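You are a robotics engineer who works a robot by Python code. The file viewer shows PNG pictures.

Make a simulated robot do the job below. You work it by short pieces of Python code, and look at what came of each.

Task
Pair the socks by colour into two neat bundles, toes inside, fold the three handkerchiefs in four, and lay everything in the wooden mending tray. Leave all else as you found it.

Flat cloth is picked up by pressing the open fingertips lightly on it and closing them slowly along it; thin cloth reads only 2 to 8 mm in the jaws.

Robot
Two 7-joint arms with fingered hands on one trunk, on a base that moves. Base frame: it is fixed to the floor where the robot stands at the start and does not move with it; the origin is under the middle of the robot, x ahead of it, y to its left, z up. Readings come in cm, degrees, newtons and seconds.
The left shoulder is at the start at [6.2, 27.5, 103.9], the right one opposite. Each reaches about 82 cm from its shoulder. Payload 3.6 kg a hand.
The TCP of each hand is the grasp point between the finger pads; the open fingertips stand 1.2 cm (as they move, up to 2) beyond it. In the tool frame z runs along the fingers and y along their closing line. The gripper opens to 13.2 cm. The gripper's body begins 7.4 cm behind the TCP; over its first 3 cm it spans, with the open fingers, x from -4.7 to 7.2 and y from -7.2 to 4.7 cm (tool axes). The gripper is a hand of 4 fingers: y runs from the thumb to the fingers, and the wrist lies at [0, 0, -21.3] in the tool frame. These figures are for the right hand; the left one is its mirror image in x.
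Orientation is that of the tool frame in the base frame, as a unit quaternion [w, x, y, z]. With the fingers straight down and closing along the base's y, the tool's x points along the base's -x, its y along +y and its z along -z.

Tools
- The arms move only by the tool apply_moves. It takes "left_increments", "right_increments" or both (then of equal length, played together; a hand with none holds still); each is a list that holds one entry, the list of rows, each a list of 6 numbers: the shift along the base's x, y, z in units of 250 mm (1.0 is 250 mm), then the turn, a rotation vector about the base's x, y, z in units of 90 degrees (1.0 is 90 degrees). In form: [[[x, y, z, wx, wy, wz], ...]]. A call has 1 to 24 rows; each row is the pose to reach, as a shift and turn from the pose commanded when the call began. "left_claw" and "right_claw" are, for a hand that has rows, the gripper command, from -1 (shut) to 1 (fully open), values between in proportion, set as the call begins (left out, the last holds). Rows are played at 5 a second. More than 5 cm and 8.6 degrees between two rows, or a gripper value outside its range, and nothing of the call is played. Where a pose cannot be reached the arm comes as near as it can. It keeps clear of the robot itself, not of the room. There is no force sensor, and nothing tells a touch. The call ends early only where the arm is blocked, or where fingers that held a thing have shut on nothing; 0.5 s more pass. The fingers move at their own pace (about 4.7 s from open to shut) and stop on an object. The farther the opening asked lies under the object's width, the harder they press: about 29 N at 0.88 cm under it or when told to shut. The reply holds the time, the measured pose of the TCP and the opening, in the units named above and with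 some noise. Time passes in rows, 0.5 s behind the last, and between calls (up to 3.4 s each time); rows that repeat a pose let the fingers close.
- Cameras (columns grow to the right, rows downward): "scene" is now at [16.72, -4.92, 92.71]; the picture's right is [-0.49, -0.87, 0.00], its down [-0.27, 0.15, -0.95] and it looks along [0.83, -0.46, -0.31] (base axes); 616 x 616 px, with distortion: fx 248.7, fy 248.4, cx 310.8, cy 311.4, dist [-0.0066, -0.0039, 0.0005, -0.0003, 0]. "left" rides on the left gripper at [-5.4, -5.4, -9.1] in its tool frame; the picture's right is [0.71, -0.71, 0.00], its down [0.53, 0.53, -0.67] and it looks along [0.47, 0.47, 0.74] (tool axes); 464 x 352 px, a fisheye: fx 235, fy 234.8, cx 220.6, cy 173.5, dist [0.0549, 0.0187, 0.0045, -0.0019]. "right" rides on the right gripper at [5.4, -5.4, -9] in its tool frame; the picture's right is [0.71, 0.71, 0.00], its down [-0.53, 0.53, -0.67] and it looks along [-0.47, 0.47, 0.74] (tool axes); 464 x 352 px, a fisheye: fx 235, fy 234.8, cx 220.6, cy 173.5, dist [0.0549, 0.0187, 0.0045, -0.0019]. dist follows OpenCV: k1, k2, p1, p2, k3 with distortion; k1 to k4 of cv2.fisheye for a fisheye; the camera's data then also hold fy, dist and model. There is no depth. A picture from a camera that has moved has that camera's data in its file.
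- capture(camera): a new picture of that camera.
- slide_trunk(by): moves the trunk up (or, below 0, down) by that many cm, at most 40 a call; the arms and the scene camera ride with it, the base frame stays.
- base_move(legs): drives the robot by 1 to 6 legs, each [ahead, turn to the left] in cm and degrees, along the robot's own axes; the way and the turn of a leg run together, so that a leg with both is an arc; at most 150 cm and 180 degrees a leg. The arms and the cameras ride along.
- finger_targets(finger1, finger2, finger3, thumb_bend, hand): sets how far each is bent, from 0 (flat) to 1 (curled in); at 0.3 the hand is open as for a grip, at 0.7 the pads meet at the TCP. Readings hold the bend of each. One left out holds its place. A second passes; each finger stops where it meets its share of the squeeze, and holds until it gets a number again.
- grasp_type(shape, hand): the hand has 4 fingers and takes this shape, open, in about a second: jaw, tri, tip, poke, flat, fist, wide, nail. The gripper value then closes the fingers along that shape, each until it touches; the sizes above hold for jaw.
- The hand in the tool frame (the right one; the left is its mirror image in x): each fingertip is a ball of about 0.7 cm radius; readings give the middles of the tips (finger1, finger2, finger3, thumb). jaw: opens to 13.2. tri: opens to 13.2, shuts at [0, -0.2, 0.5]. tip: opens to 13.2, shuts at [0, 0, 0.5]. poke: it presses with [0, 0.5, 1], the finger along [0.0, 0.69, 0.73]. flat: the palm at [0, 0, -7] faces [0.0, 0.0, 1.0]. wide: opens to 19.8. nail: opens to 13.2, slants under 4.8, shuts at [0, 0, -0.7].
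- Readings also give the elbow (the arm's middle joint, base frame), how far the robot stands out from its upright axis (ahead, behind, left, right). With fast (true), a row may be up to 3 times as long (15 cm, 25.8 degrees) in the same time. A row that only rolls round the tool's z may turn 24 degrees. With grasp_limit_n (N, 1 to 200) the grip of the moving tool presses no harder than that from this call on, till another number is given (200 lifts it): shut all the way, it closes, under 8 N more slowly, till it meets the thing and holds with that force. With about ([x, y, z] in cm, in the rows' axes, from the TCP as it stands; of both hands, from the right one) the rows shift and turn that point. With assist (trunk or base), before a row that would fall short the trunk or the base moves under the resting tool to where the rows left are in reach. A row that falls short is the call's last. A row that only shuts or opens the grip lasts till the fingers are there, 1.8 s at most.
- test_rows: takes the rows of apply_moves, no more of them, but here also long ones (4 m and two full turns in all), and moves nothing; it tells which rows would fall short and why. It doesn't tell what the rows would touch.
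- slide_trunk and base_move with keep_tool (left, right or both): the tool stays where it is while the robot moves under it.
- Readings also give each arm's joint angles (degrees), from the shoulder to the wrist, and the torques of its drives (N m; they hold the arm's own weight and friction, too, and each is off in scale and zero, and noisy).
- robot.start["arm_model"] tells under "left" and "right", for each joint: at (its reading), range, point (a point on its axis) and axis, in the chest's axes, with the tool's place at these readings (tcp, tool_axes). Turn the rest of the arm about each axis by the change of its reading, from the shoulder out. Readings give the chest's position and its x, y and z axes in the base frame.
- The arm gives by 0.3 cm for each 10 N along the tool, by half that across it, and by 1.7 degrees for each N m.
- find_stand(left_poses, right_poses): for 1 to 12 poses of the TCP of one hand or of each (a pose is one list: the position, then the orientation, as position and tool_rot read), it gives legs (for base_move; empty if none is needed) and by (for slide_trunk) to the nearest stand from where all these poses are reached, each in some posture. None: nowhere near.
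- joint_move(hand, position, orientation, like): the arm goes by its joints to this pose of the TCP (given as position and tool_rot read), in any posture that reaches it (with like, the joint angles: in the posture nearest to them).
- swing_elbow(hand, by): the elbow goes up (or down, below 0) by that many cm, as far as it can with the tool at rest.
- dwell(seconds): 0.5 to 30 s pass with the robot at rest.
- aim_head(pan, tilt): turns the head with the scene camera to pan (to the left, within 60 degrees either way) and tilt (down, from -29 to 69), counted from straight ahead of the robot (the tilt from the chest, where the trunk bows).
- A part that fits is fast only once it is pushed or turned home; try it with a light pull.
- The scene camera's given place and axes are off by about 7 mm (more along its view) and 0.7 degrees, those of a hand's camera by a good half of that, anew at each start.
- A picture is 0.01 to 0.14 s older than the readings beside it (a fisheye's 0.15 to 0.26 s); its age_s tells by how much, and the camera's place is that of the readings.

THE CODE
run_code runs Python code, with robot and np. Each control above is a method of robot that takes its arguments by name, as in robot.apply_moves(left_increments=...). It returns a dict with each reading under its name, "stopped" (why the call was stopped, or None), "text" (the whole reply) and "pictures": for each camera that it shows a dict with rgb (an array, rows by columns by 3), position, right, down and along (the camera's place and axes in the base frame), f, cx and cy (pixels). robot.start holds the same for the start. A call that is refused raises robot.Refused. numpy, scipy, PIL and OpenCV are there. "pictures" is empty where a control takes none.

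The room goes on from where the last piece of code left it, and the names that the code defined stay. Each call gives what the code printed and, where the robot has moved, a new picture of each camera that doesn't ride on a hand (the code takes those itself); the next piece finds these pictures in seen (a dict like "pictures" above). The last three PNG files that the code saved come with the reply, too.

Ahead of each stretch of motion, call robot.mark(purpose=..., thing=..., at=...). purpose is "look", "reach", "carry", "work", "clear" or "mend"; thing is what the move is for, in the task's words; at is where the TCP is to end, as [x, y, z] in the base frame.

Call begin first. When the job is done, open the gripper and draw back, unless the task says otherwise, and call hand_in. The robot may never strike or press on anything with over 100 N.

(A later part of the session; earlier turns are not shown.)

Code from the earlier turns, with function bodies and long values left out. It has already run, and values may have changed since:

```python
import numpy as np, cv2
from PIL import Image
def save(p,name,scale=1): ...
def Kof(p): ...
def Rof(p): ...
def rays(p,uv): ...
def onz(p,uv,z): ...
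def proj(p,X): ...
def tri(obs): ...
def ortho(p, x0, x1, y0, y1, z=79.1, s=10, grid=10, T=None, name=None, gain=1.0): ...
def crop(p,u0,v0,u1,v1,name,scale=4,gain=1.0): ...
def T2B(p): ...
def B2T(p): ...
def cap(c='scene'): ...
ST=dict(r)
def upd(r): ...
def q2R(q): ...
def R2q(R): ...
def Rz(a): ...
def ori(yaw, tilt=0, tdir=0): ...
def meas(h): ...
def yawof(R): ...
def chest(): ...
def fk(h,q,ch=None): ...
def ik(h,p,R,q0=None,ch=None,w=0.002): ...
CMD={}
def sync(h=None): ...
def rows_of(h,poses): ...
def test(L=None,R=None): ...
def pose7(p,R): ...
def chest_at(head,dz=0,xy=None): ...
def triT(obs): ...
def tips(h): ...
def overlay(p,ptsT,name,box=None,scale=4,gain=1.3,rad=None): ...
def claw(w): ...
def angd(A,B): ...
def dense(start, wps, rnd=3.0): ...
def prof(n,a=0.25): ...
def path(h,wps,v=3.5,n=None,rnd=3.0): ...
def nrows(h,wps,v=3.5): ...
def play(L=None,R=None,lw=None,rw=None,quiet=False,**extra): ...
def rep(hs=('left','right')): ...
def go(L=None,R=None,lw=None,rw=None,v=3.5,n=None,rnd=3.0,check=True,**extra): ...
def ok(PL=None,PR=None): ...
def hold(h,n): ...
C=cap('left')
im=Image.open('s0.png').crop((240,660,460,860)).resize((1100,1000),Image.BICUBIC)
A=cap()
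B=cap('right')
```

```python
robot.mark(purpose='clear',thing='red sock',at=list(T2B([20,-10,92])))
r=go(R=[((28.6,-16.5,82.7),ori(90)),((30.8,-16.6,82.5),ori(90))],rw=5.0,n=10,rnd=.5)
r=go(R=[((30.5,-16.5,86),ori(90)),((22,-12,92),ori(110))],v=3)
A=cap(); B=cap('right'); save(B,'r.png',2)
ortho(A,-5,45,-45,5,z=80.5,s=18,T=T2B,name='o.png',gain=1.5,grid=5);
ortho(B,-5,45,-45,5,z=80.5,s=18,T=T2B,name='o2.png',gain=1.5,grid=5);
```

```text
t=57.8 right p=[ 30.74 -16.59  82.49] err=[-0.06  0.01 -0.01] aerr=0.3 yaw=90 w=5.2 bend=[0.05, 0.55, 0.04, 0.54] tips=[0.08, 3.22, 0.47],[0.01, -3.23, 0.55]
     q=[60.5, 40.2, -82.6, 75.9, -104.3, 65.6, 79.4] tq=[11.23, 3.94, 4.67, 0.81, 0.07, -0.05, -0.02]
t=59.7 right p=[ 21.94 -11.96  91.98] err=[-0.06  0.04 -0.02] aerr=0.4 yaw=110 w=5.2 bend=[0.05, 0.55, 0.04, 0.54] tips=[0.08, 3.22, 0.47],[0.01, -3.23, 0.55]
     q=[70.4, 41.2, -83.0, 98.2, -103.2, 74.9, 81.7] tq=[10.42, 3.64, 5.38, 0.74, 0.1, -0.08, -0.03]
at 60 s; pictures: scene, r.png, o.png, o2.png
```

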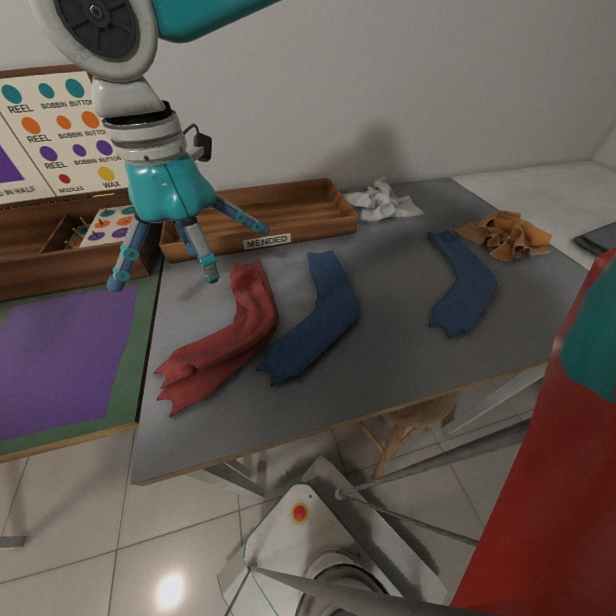

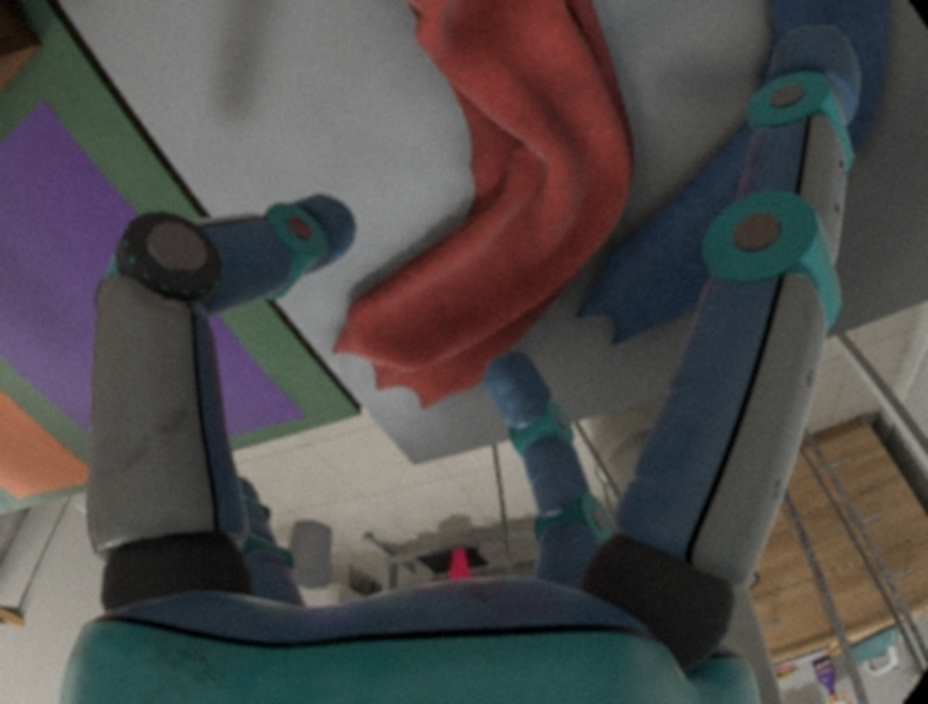

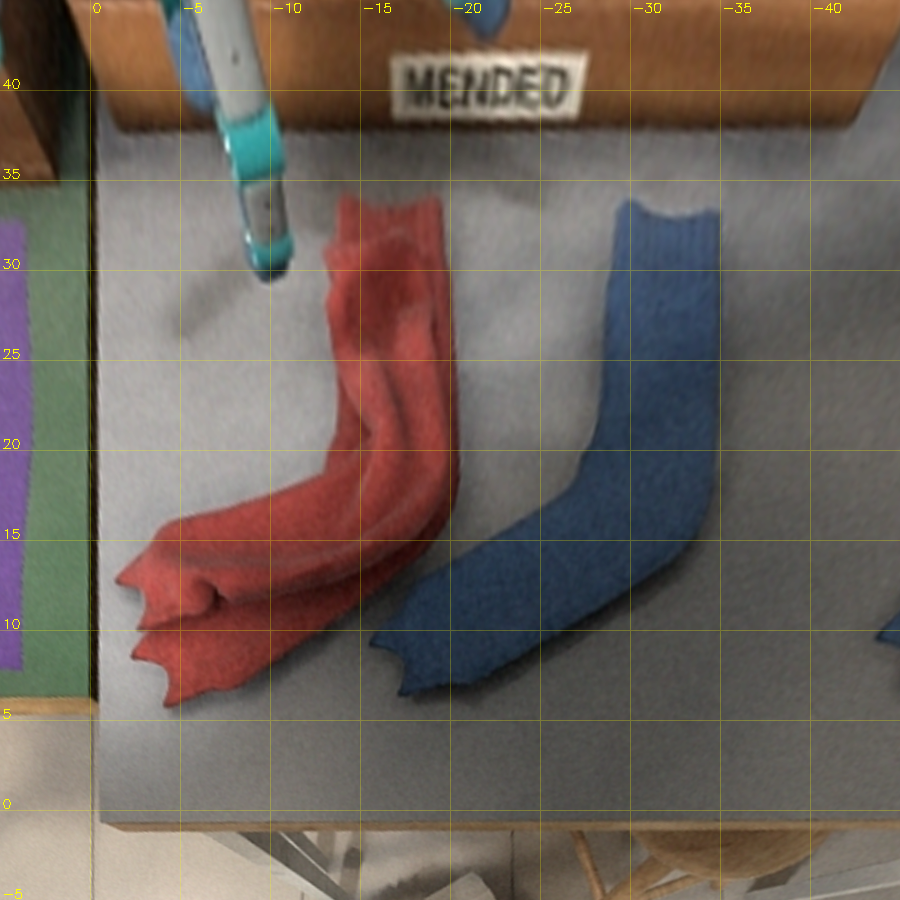

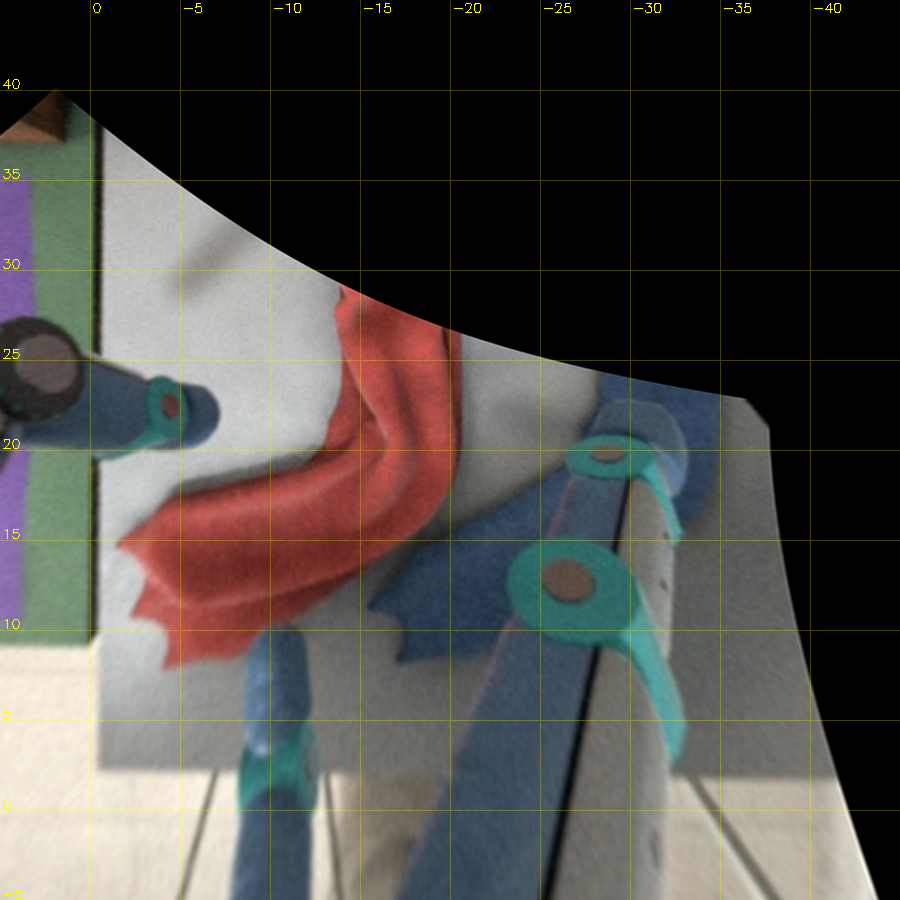

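```python
def touch(h,z0,z1,step=.3,thr=.12,xy=None):
    p,R=CMD[h]; p=np.array(p); 
    if xy is not None: p[:2]=xy
    for z in np.arange(z0,z1-1e-6,-step):
        p[2]=z; play(**{h[0].upper():[(p.copy(),R)]},quiet=True)
        e=meas(h)[0][2]-z; print(f'  z {z:.2f} err {e:.2f}',ST[h+'_joint torques'][:4])
        if e>thr: break
    return meas(h)[0][2]
robot.mark(purpose='reach',thing='red socks (toes)',at=list(T2B([10.9,-5.4,80.7])))
Rg=ori(115,4,-65)
r=go(R=[((11.5,-5.8,88),Rg),((10.9,-5.4,81.3),Rg)],rw=11.6,n=13)
zc=touch('right',81.0,80.1)
A=cap(); B=cap('right'); save(B,'r.png',2)
overlay(A,tips('right'),'c.png',(100,270,300,450),5,rad=.7)
```

```text
t=62.8 right p=[10.85 -5.34 81.34] err=[-0.05  0.06  0.04] aerr=0.3 yaw=115 w=11.44 bend=[0.05, 0.35, 0.04, 0.36] tips=[-0.02, 6.36, 0.66],[0.03, -6.52, 0.51]
     q=[65.1, 16.0, -91.3, 83.2, -113.7, 73.4, 89.6] tq=[9.51, 2.21, 4.41, 1.63, 0.02, 0.05, 0.08]
  z 81.00 err 0.30 [8.16, 1.97, 3.03, 1.12]
at 64 s; pictures: scene, r.png, c.png
```

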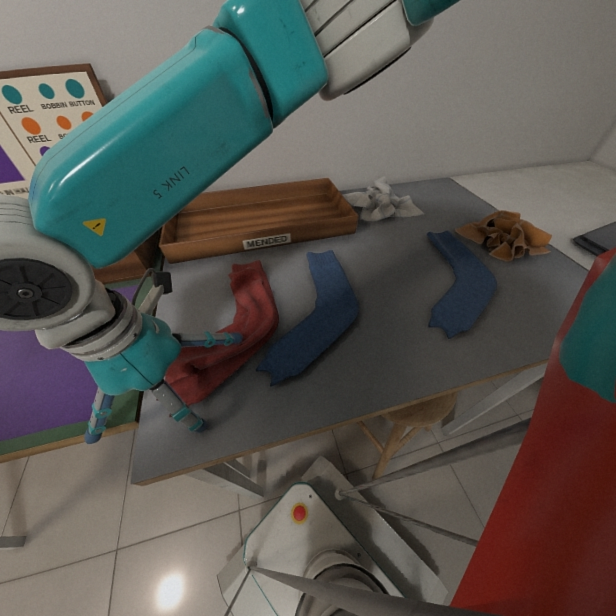

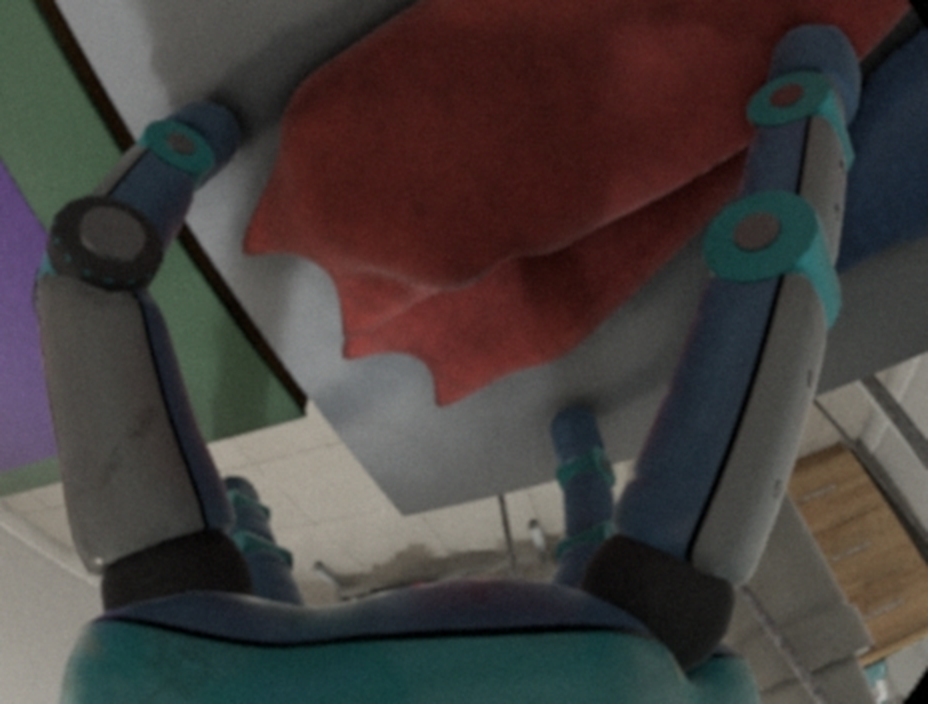

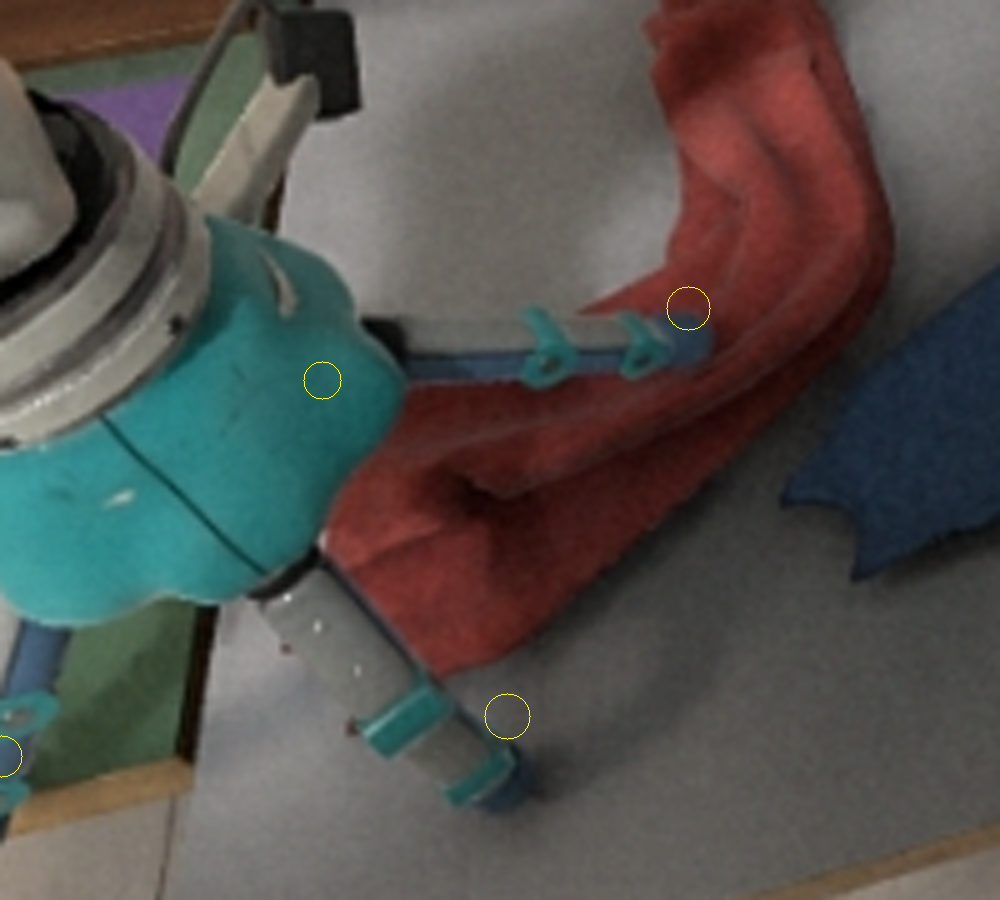

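```python
CAL=[]  # fingertip sightings for calibration: (picture, point in table frame, pixel)
tp=tips('right'); CAL+= [(A,tp[1],(100+508/5-.5,270+780/5-.5)),(A,tp[0],(100+685/5-.5,270+340/5-.5))]
robot.mark(purpose='work',thing='red socks (fold the toes in)',at=list(T2B([20,-15,85])))
r=play(R=[(np.array((10.9,-5.4,81.15)),Rg)]*21,rw=0)
B=cap('right'); save(B,'r0.png',2)
r=go(R=[((11.5,-6.5,86.5),Rg)],v=2)
A=cap(); B=cap('right'); save(B,'r.png',2); C=cap('left'); crop(C,215,130,320,290,'c.png',6,1.3)
```

```text
!! stopped in row 12 (right hand): the held thing left the tool; the commanded pose is now the measured one t
t=66.1 right p=[10.87 -5.38 81.09] err=[0. 0. 0.] aerr=0.0 yaw=115 w=2.84 bend=[0.13, 0.78, 0.15, 0.61] tips=[-0.03, 0.09, -0.76],[-0.04, -1.65, 0.04]
     q=[64.9, 15.8, -91.5, 82.9, -113.9, 73.2, 89.6] tq=[9.97, 1.16, 4.8, 1.09, 0.06, 0.1, -0.03]
t=68.4 right p=[11.54 -6.52 86.5 ] err=[ 0.04 -0.02  0.  ] aerr=0.2 yaw=115 w=1.32 bend=[0.28, 0.72, 0.27, 0.66] tips=[-0.05, 0.45, 0.2],[0.04, -0.93, 0.19]
     q=[68.9, 21.8, -88.4, 93.0, -110.6, 77.9, 92.3] tq=[9.99, 1.83, 4.9, 1.14, -0.02, 0.01, -0.02]
at 68 s; pictures: scene, r0.png, r.png, c.png
```

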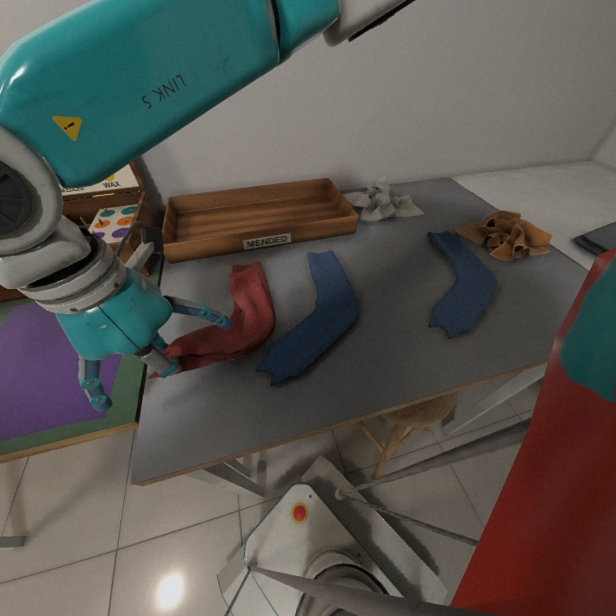

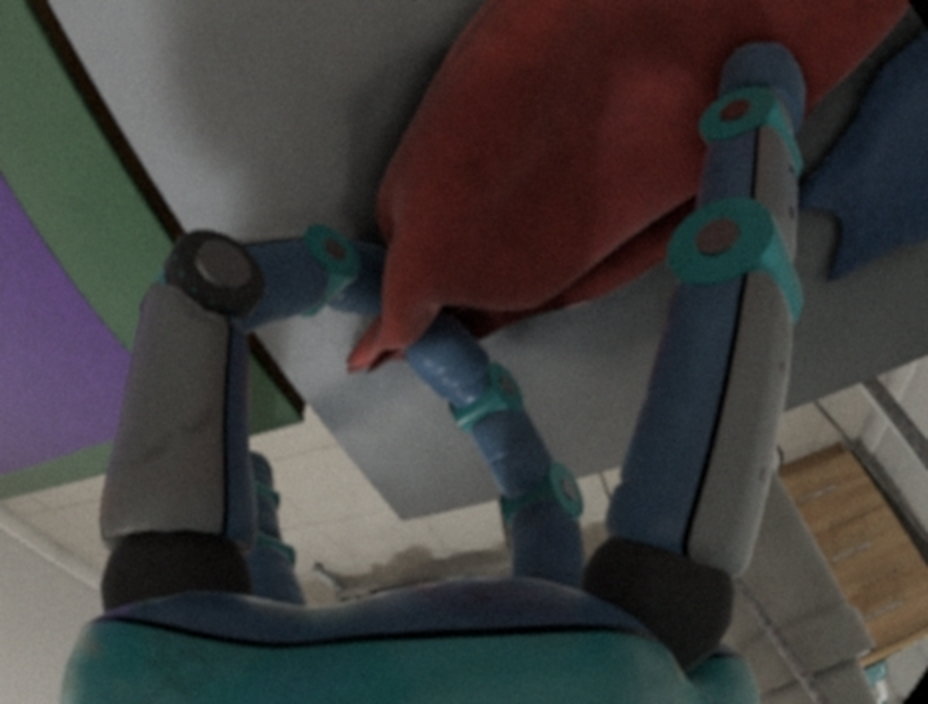

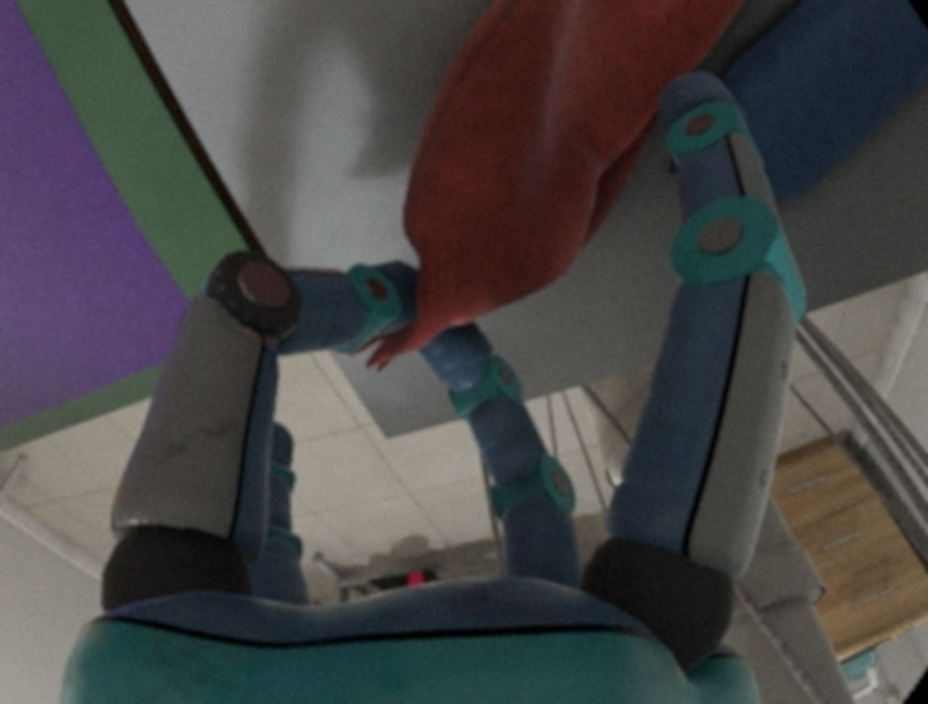

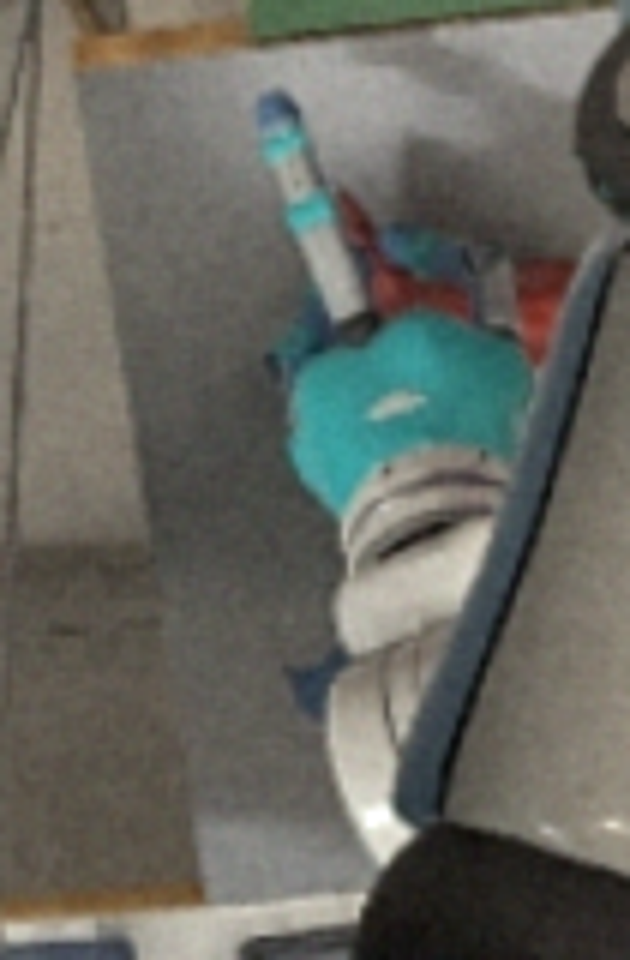

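```python
save(A,'s0.png',2)
r=go(R=[((13.3,-9.5,90.5),ori(125,0,0)),((17,-13.3,90),ori(138,10,150)),((20,-15.5,87),ori(145,15,150))],v=2.0)
A=cap(); B=cap('right'); save(B,'r.png',2); crop(A,130,200,330,420,'c.png',5,1.3)
```

```text
t=71.5 right p=[ 20.03 -15.47  86.94] err=[ 0.03  0.03 -0.06] aerr=0.2 yaw=145 w=1.32 bend=[0.28, 0.72, 0.27, 0.66] tips=[-0.05, 0.45, 0.2],[0.04, -0.93, 0.19]
     q=[61.0, 47.8, -83.0, 97.4, -94.7, 61.4, 33.5] tq=[9.52, 4.33, 4.95, 1.38, 0.08, -0.25, 0.03]
at 72 s; pictures: scene, s0.png, r.png, c.png
```

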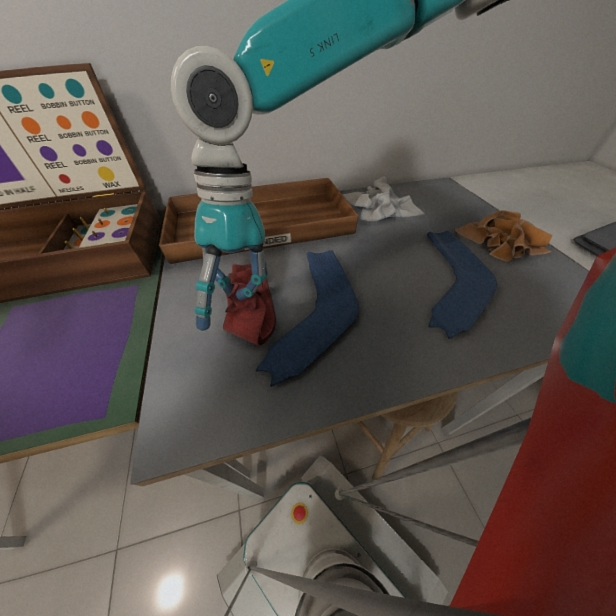

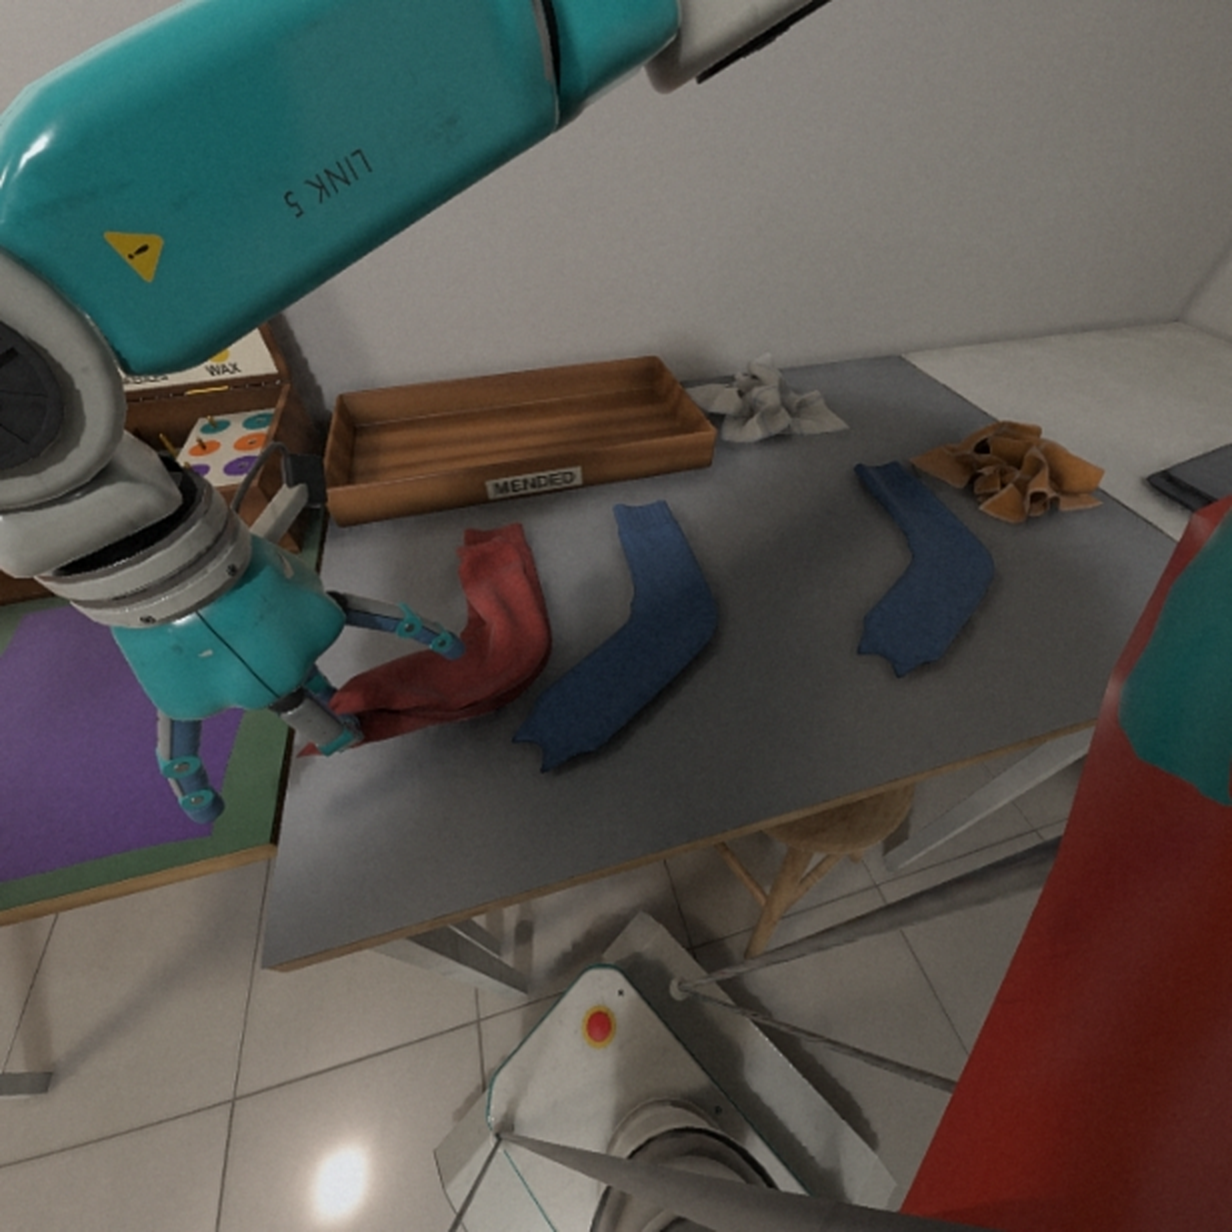

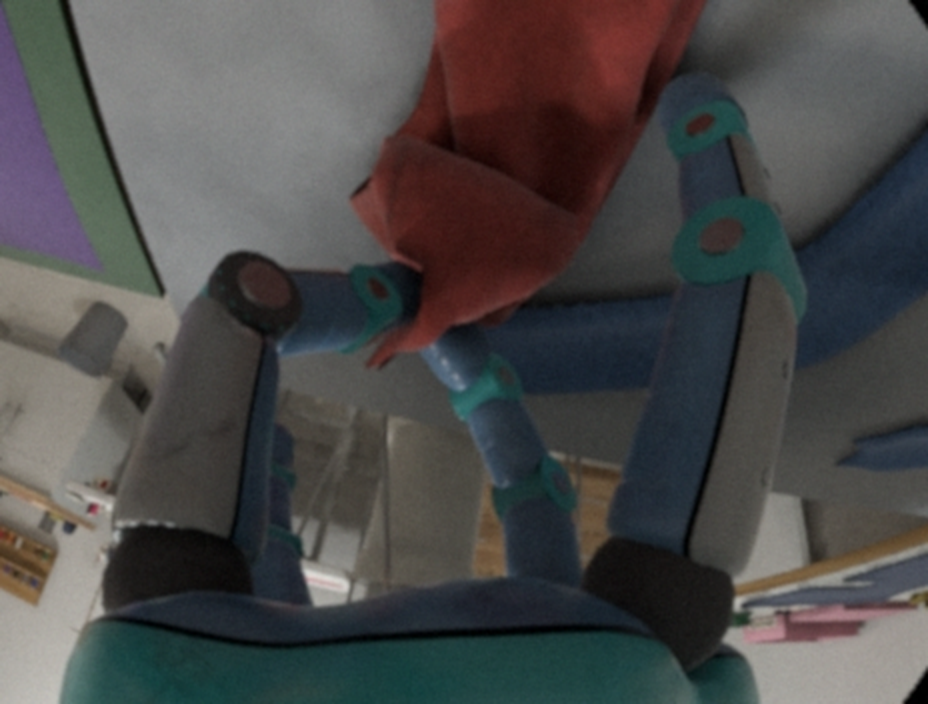

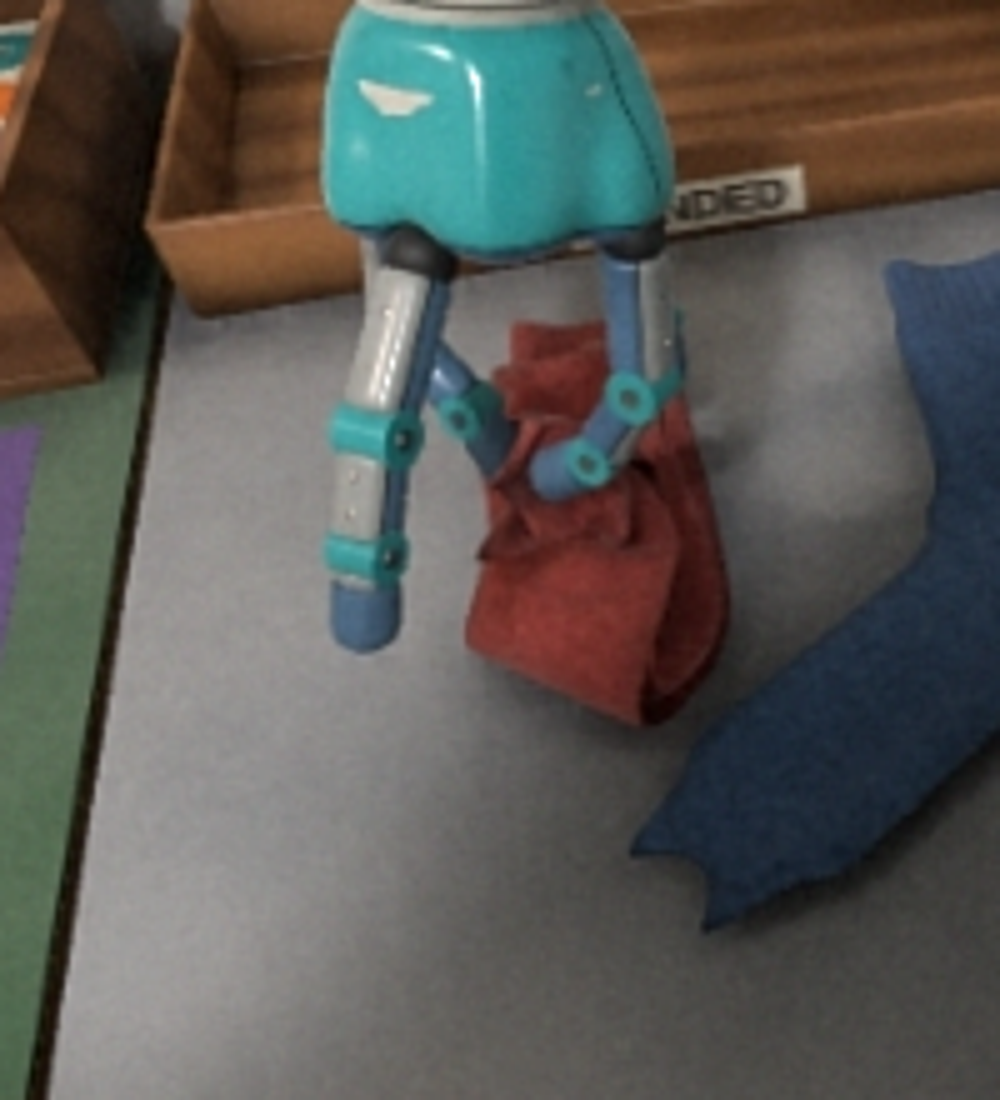

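```python
ortho(A,-5,45,-45,5,z=81.5,s=18,T=T2B,name='o.png',gain=1.5,grid=5);
ortho(B,-5,45,-45,5,z=82,s=18,T=T2B,name='o2.png',gain=1.5,grid=5);
overlay(A,tips('right'),'c.png',(170,240,310,380),7,rad=.7)
```

```text
at 72 s; pictures: o.png, o2.png, c.png
```

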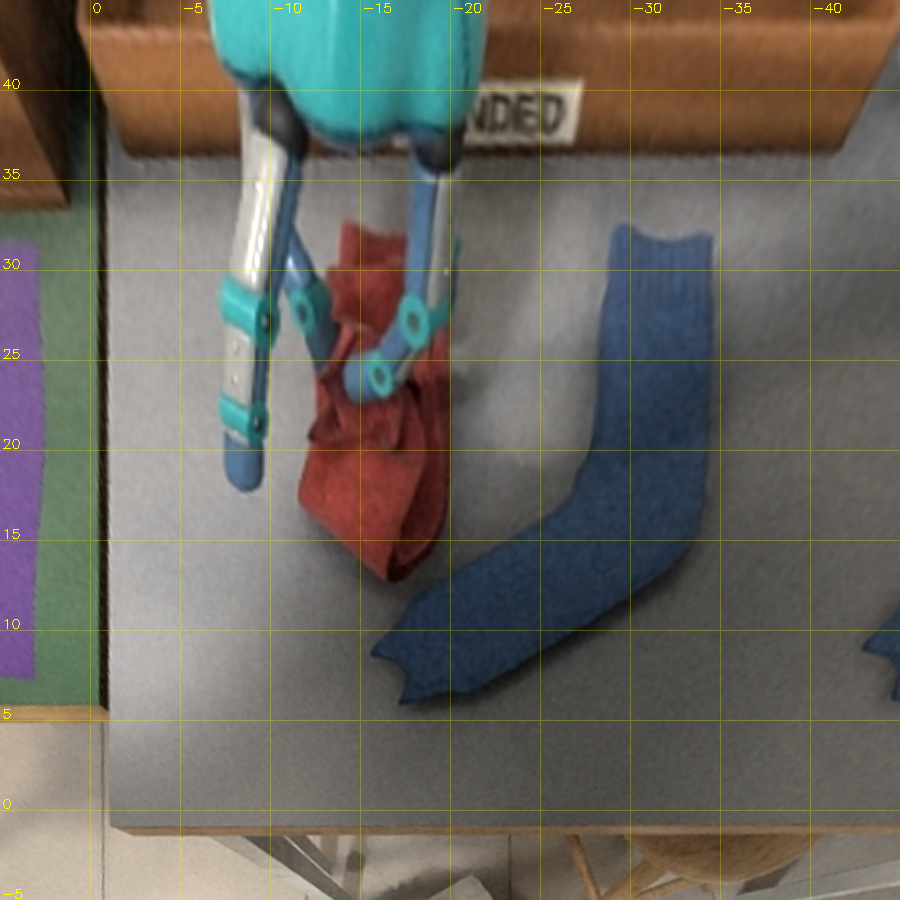

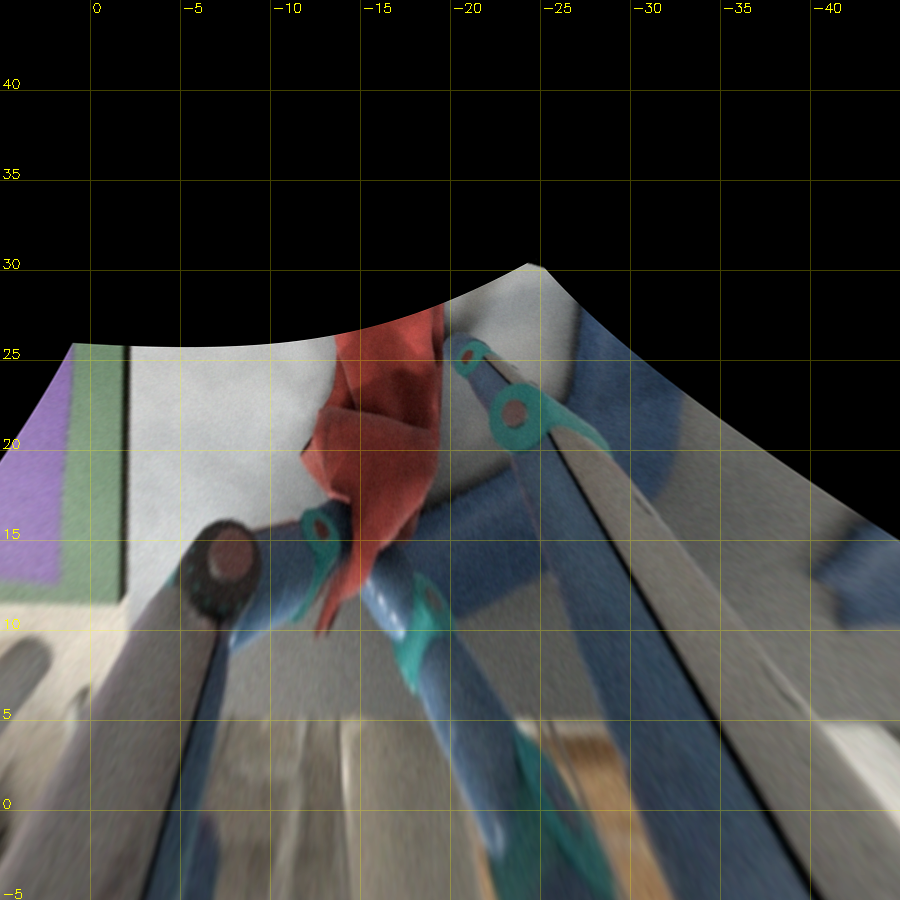

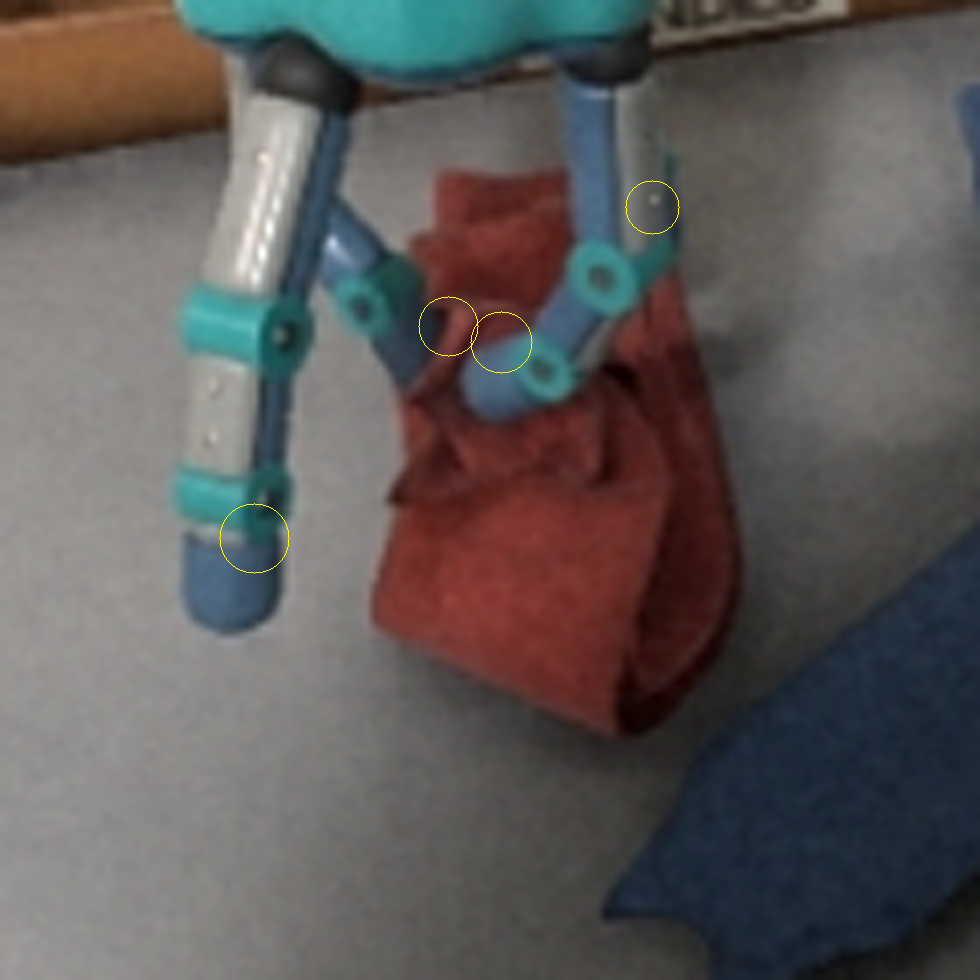

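```python
tp=tips('right'); CAL+= [(A,tp[2],(170+231/7-.5,240+590/7-.5)),(A,tp[1],(170+497/7-.5,240+385/7-.5))]
r=go(R=[((17.6,-14.3,85.6),ori(147,15,150))],v=1.5)
robot.mark(purpose='clear',thing='red socks (toes)',at=list(T2B([24,-17,92])))
r=go(R=[((18.2,-14.6,85.7),ori(147,15,150))],rw=6,n=10)
B=cap('right'); save(B,'r0.png',2)
r=go(R=[((20,-15.5,88),ori(150,12,150)),((26,-16.5,92),ori(170,0,150))],v=2.5,rw=9)
A=cap(); B=cap('right'); save(B,'r.png',2); crop(A,170,240,310,380,'c.png',7,1.3)
```

```text
t=72.6 right p=[ 17.58 -14.29  85.51] err=[-0.02  0.01 -0.09] aerr=0.4 yaw=147 w=1.32 bend=[0.28, 0.72, 0.27, 0.66] tips=[-0.05, 0.45, 0.2],[0.04, -0.93, 0.19]
     q=[60.2, 44.4, -84.3, 97.8, -97.8, 60.6, 35.9] tq=[9.75, 3.75, 5.0, 1.31, 0.09, -0.25, -0.09]
t=75.5 right p=[ 18.28 -14.59  85.61] err=[ 0.08  0.01 -0.09] aerr=0.4 yaw=147 w=6.04 bend=[0.05, 0.52, 0.05, 0.52] tips=[-0.02, 3.71, 0.52],[-0.06, -3.69, 0.49]
     q=[60.2, 45.1, -84.0, 97.2, -97.0, 60.7, 34.5] tq=[9.96, 3.66, 5.19, 1.24, 0.18, -0.14, -0.05]
t=77.6 right p=[ 26.02 -16.47  91.94] err=[ 0.02  0.03 -0.06] aerr=0.2 yaw=170 w=8.92 bend=[0.05, 0.43, 0.05, 0.43] tips=[0.04, 5.2, 0.5],[0.04, -5.23, 0.47]
     q=[71.7, 49.4, -87.0, 98.3, -99.3, 69.7, 14.2] tq=[10.35, 4.17, 4.97, 0.7, -0.02, -0.09, 0.06]
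at 78 s; pictures: scene, r0.png, r.png, c.png
```

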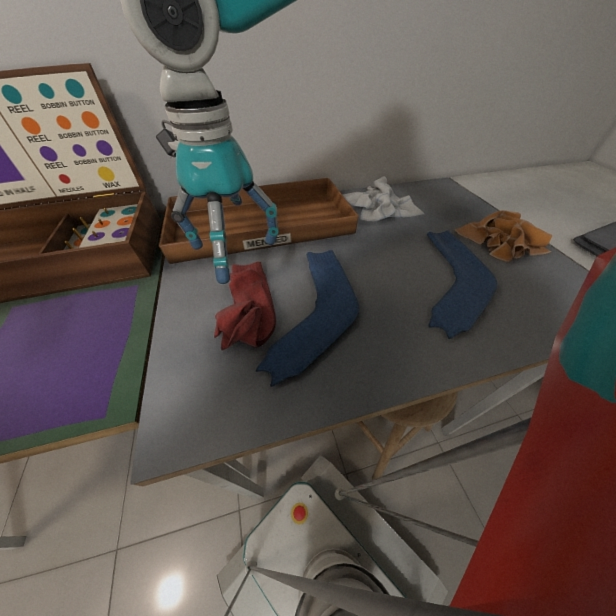

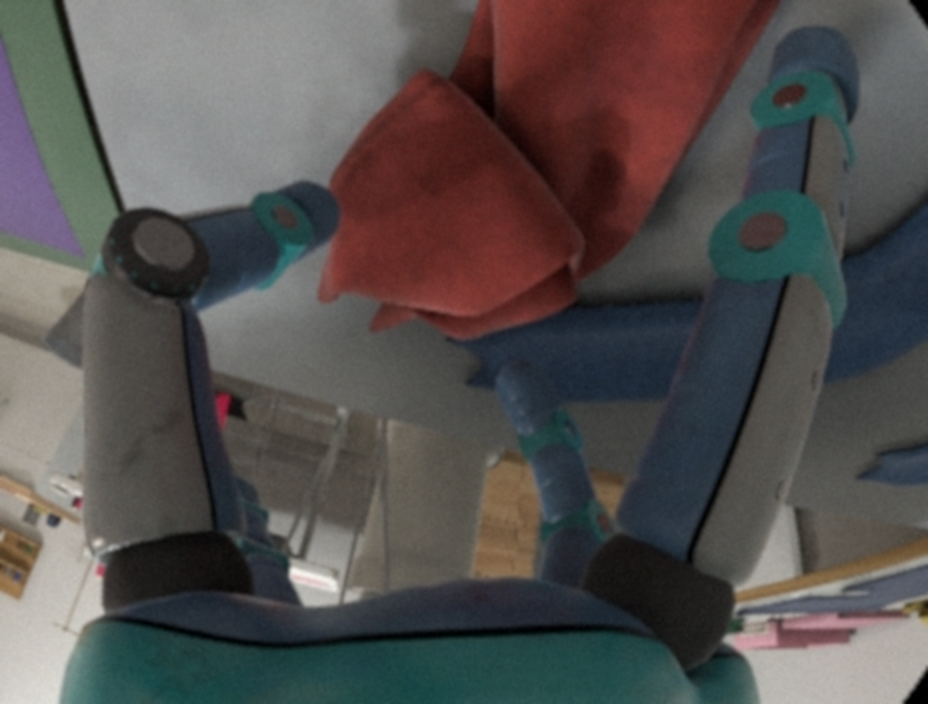

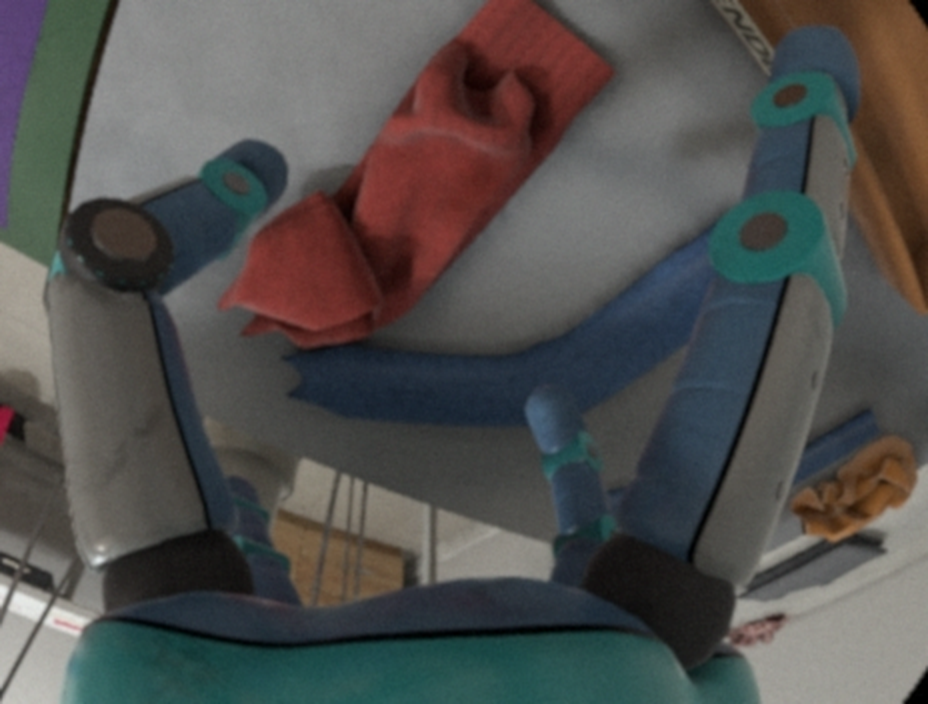

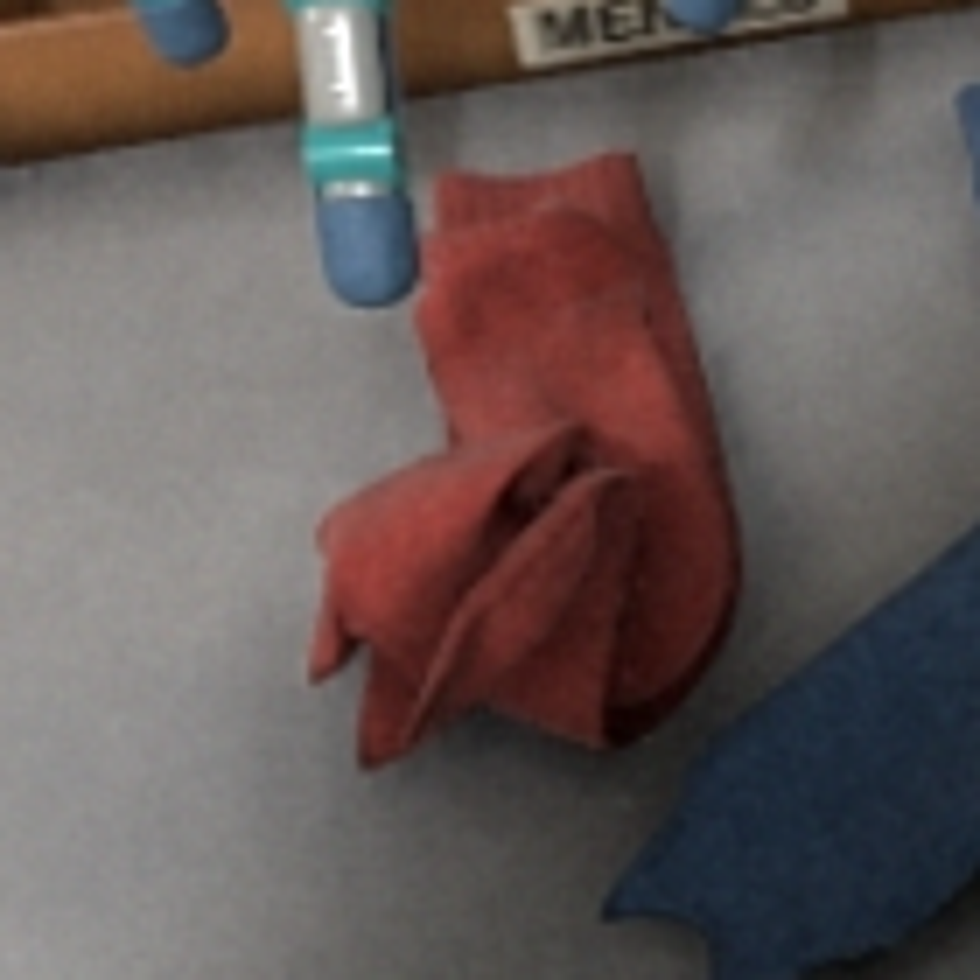

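```python
print('tipL',triT([(A,(214.3,337)),(B,(110,153.5))]))
print('tipR',triT([(A,(222,349.5)),(B,(121.5,167))]))
print('bendR',triT([(A,(252,301)),(B,(190,150))]))
print('mate cuff R',triT([(A,(260,261.5)),(B,(306.5,35.5))]))
print('blue toe',triT([(A,(256,370)),(B,(141,178.5))]),triT([(A,(271,386)),(B,(144,198))]))
ortho(A,5,40,-25,0,z=83,s=28,T=T2B,name='o.png',gain=1.5,grid=5);
ortho(B,5,40,-25,0,z=83,s=28,T=T2B,name='o2.png',gain=1.5,grid=5);
C=cap('left'); crop(C,215,130,320,290,'c.png',6,1.3)
```

```text
tipL (array([ 14.76, -10.63,  82.93]), array([0.01, 0.01]))
tipR (array([ 12.84, -11.89,  82.19]), array([0.43, 0.43]))
bendR (array([ 20.08, -16.99,  83.34]), array([0.19, 0.19]))
mate cuff R (array([ 34.13, -19.66,  79.95]), array([0.14, 0.14]))
blue toe (array([  9.79, -15.37,  79.44]), array([0.11, 0.11])) (array([  6.67, -17.1 ,  79.65]), array([0.1, 0.1]))
at 78 s; pictures: o.png, o2.png, c.png
```

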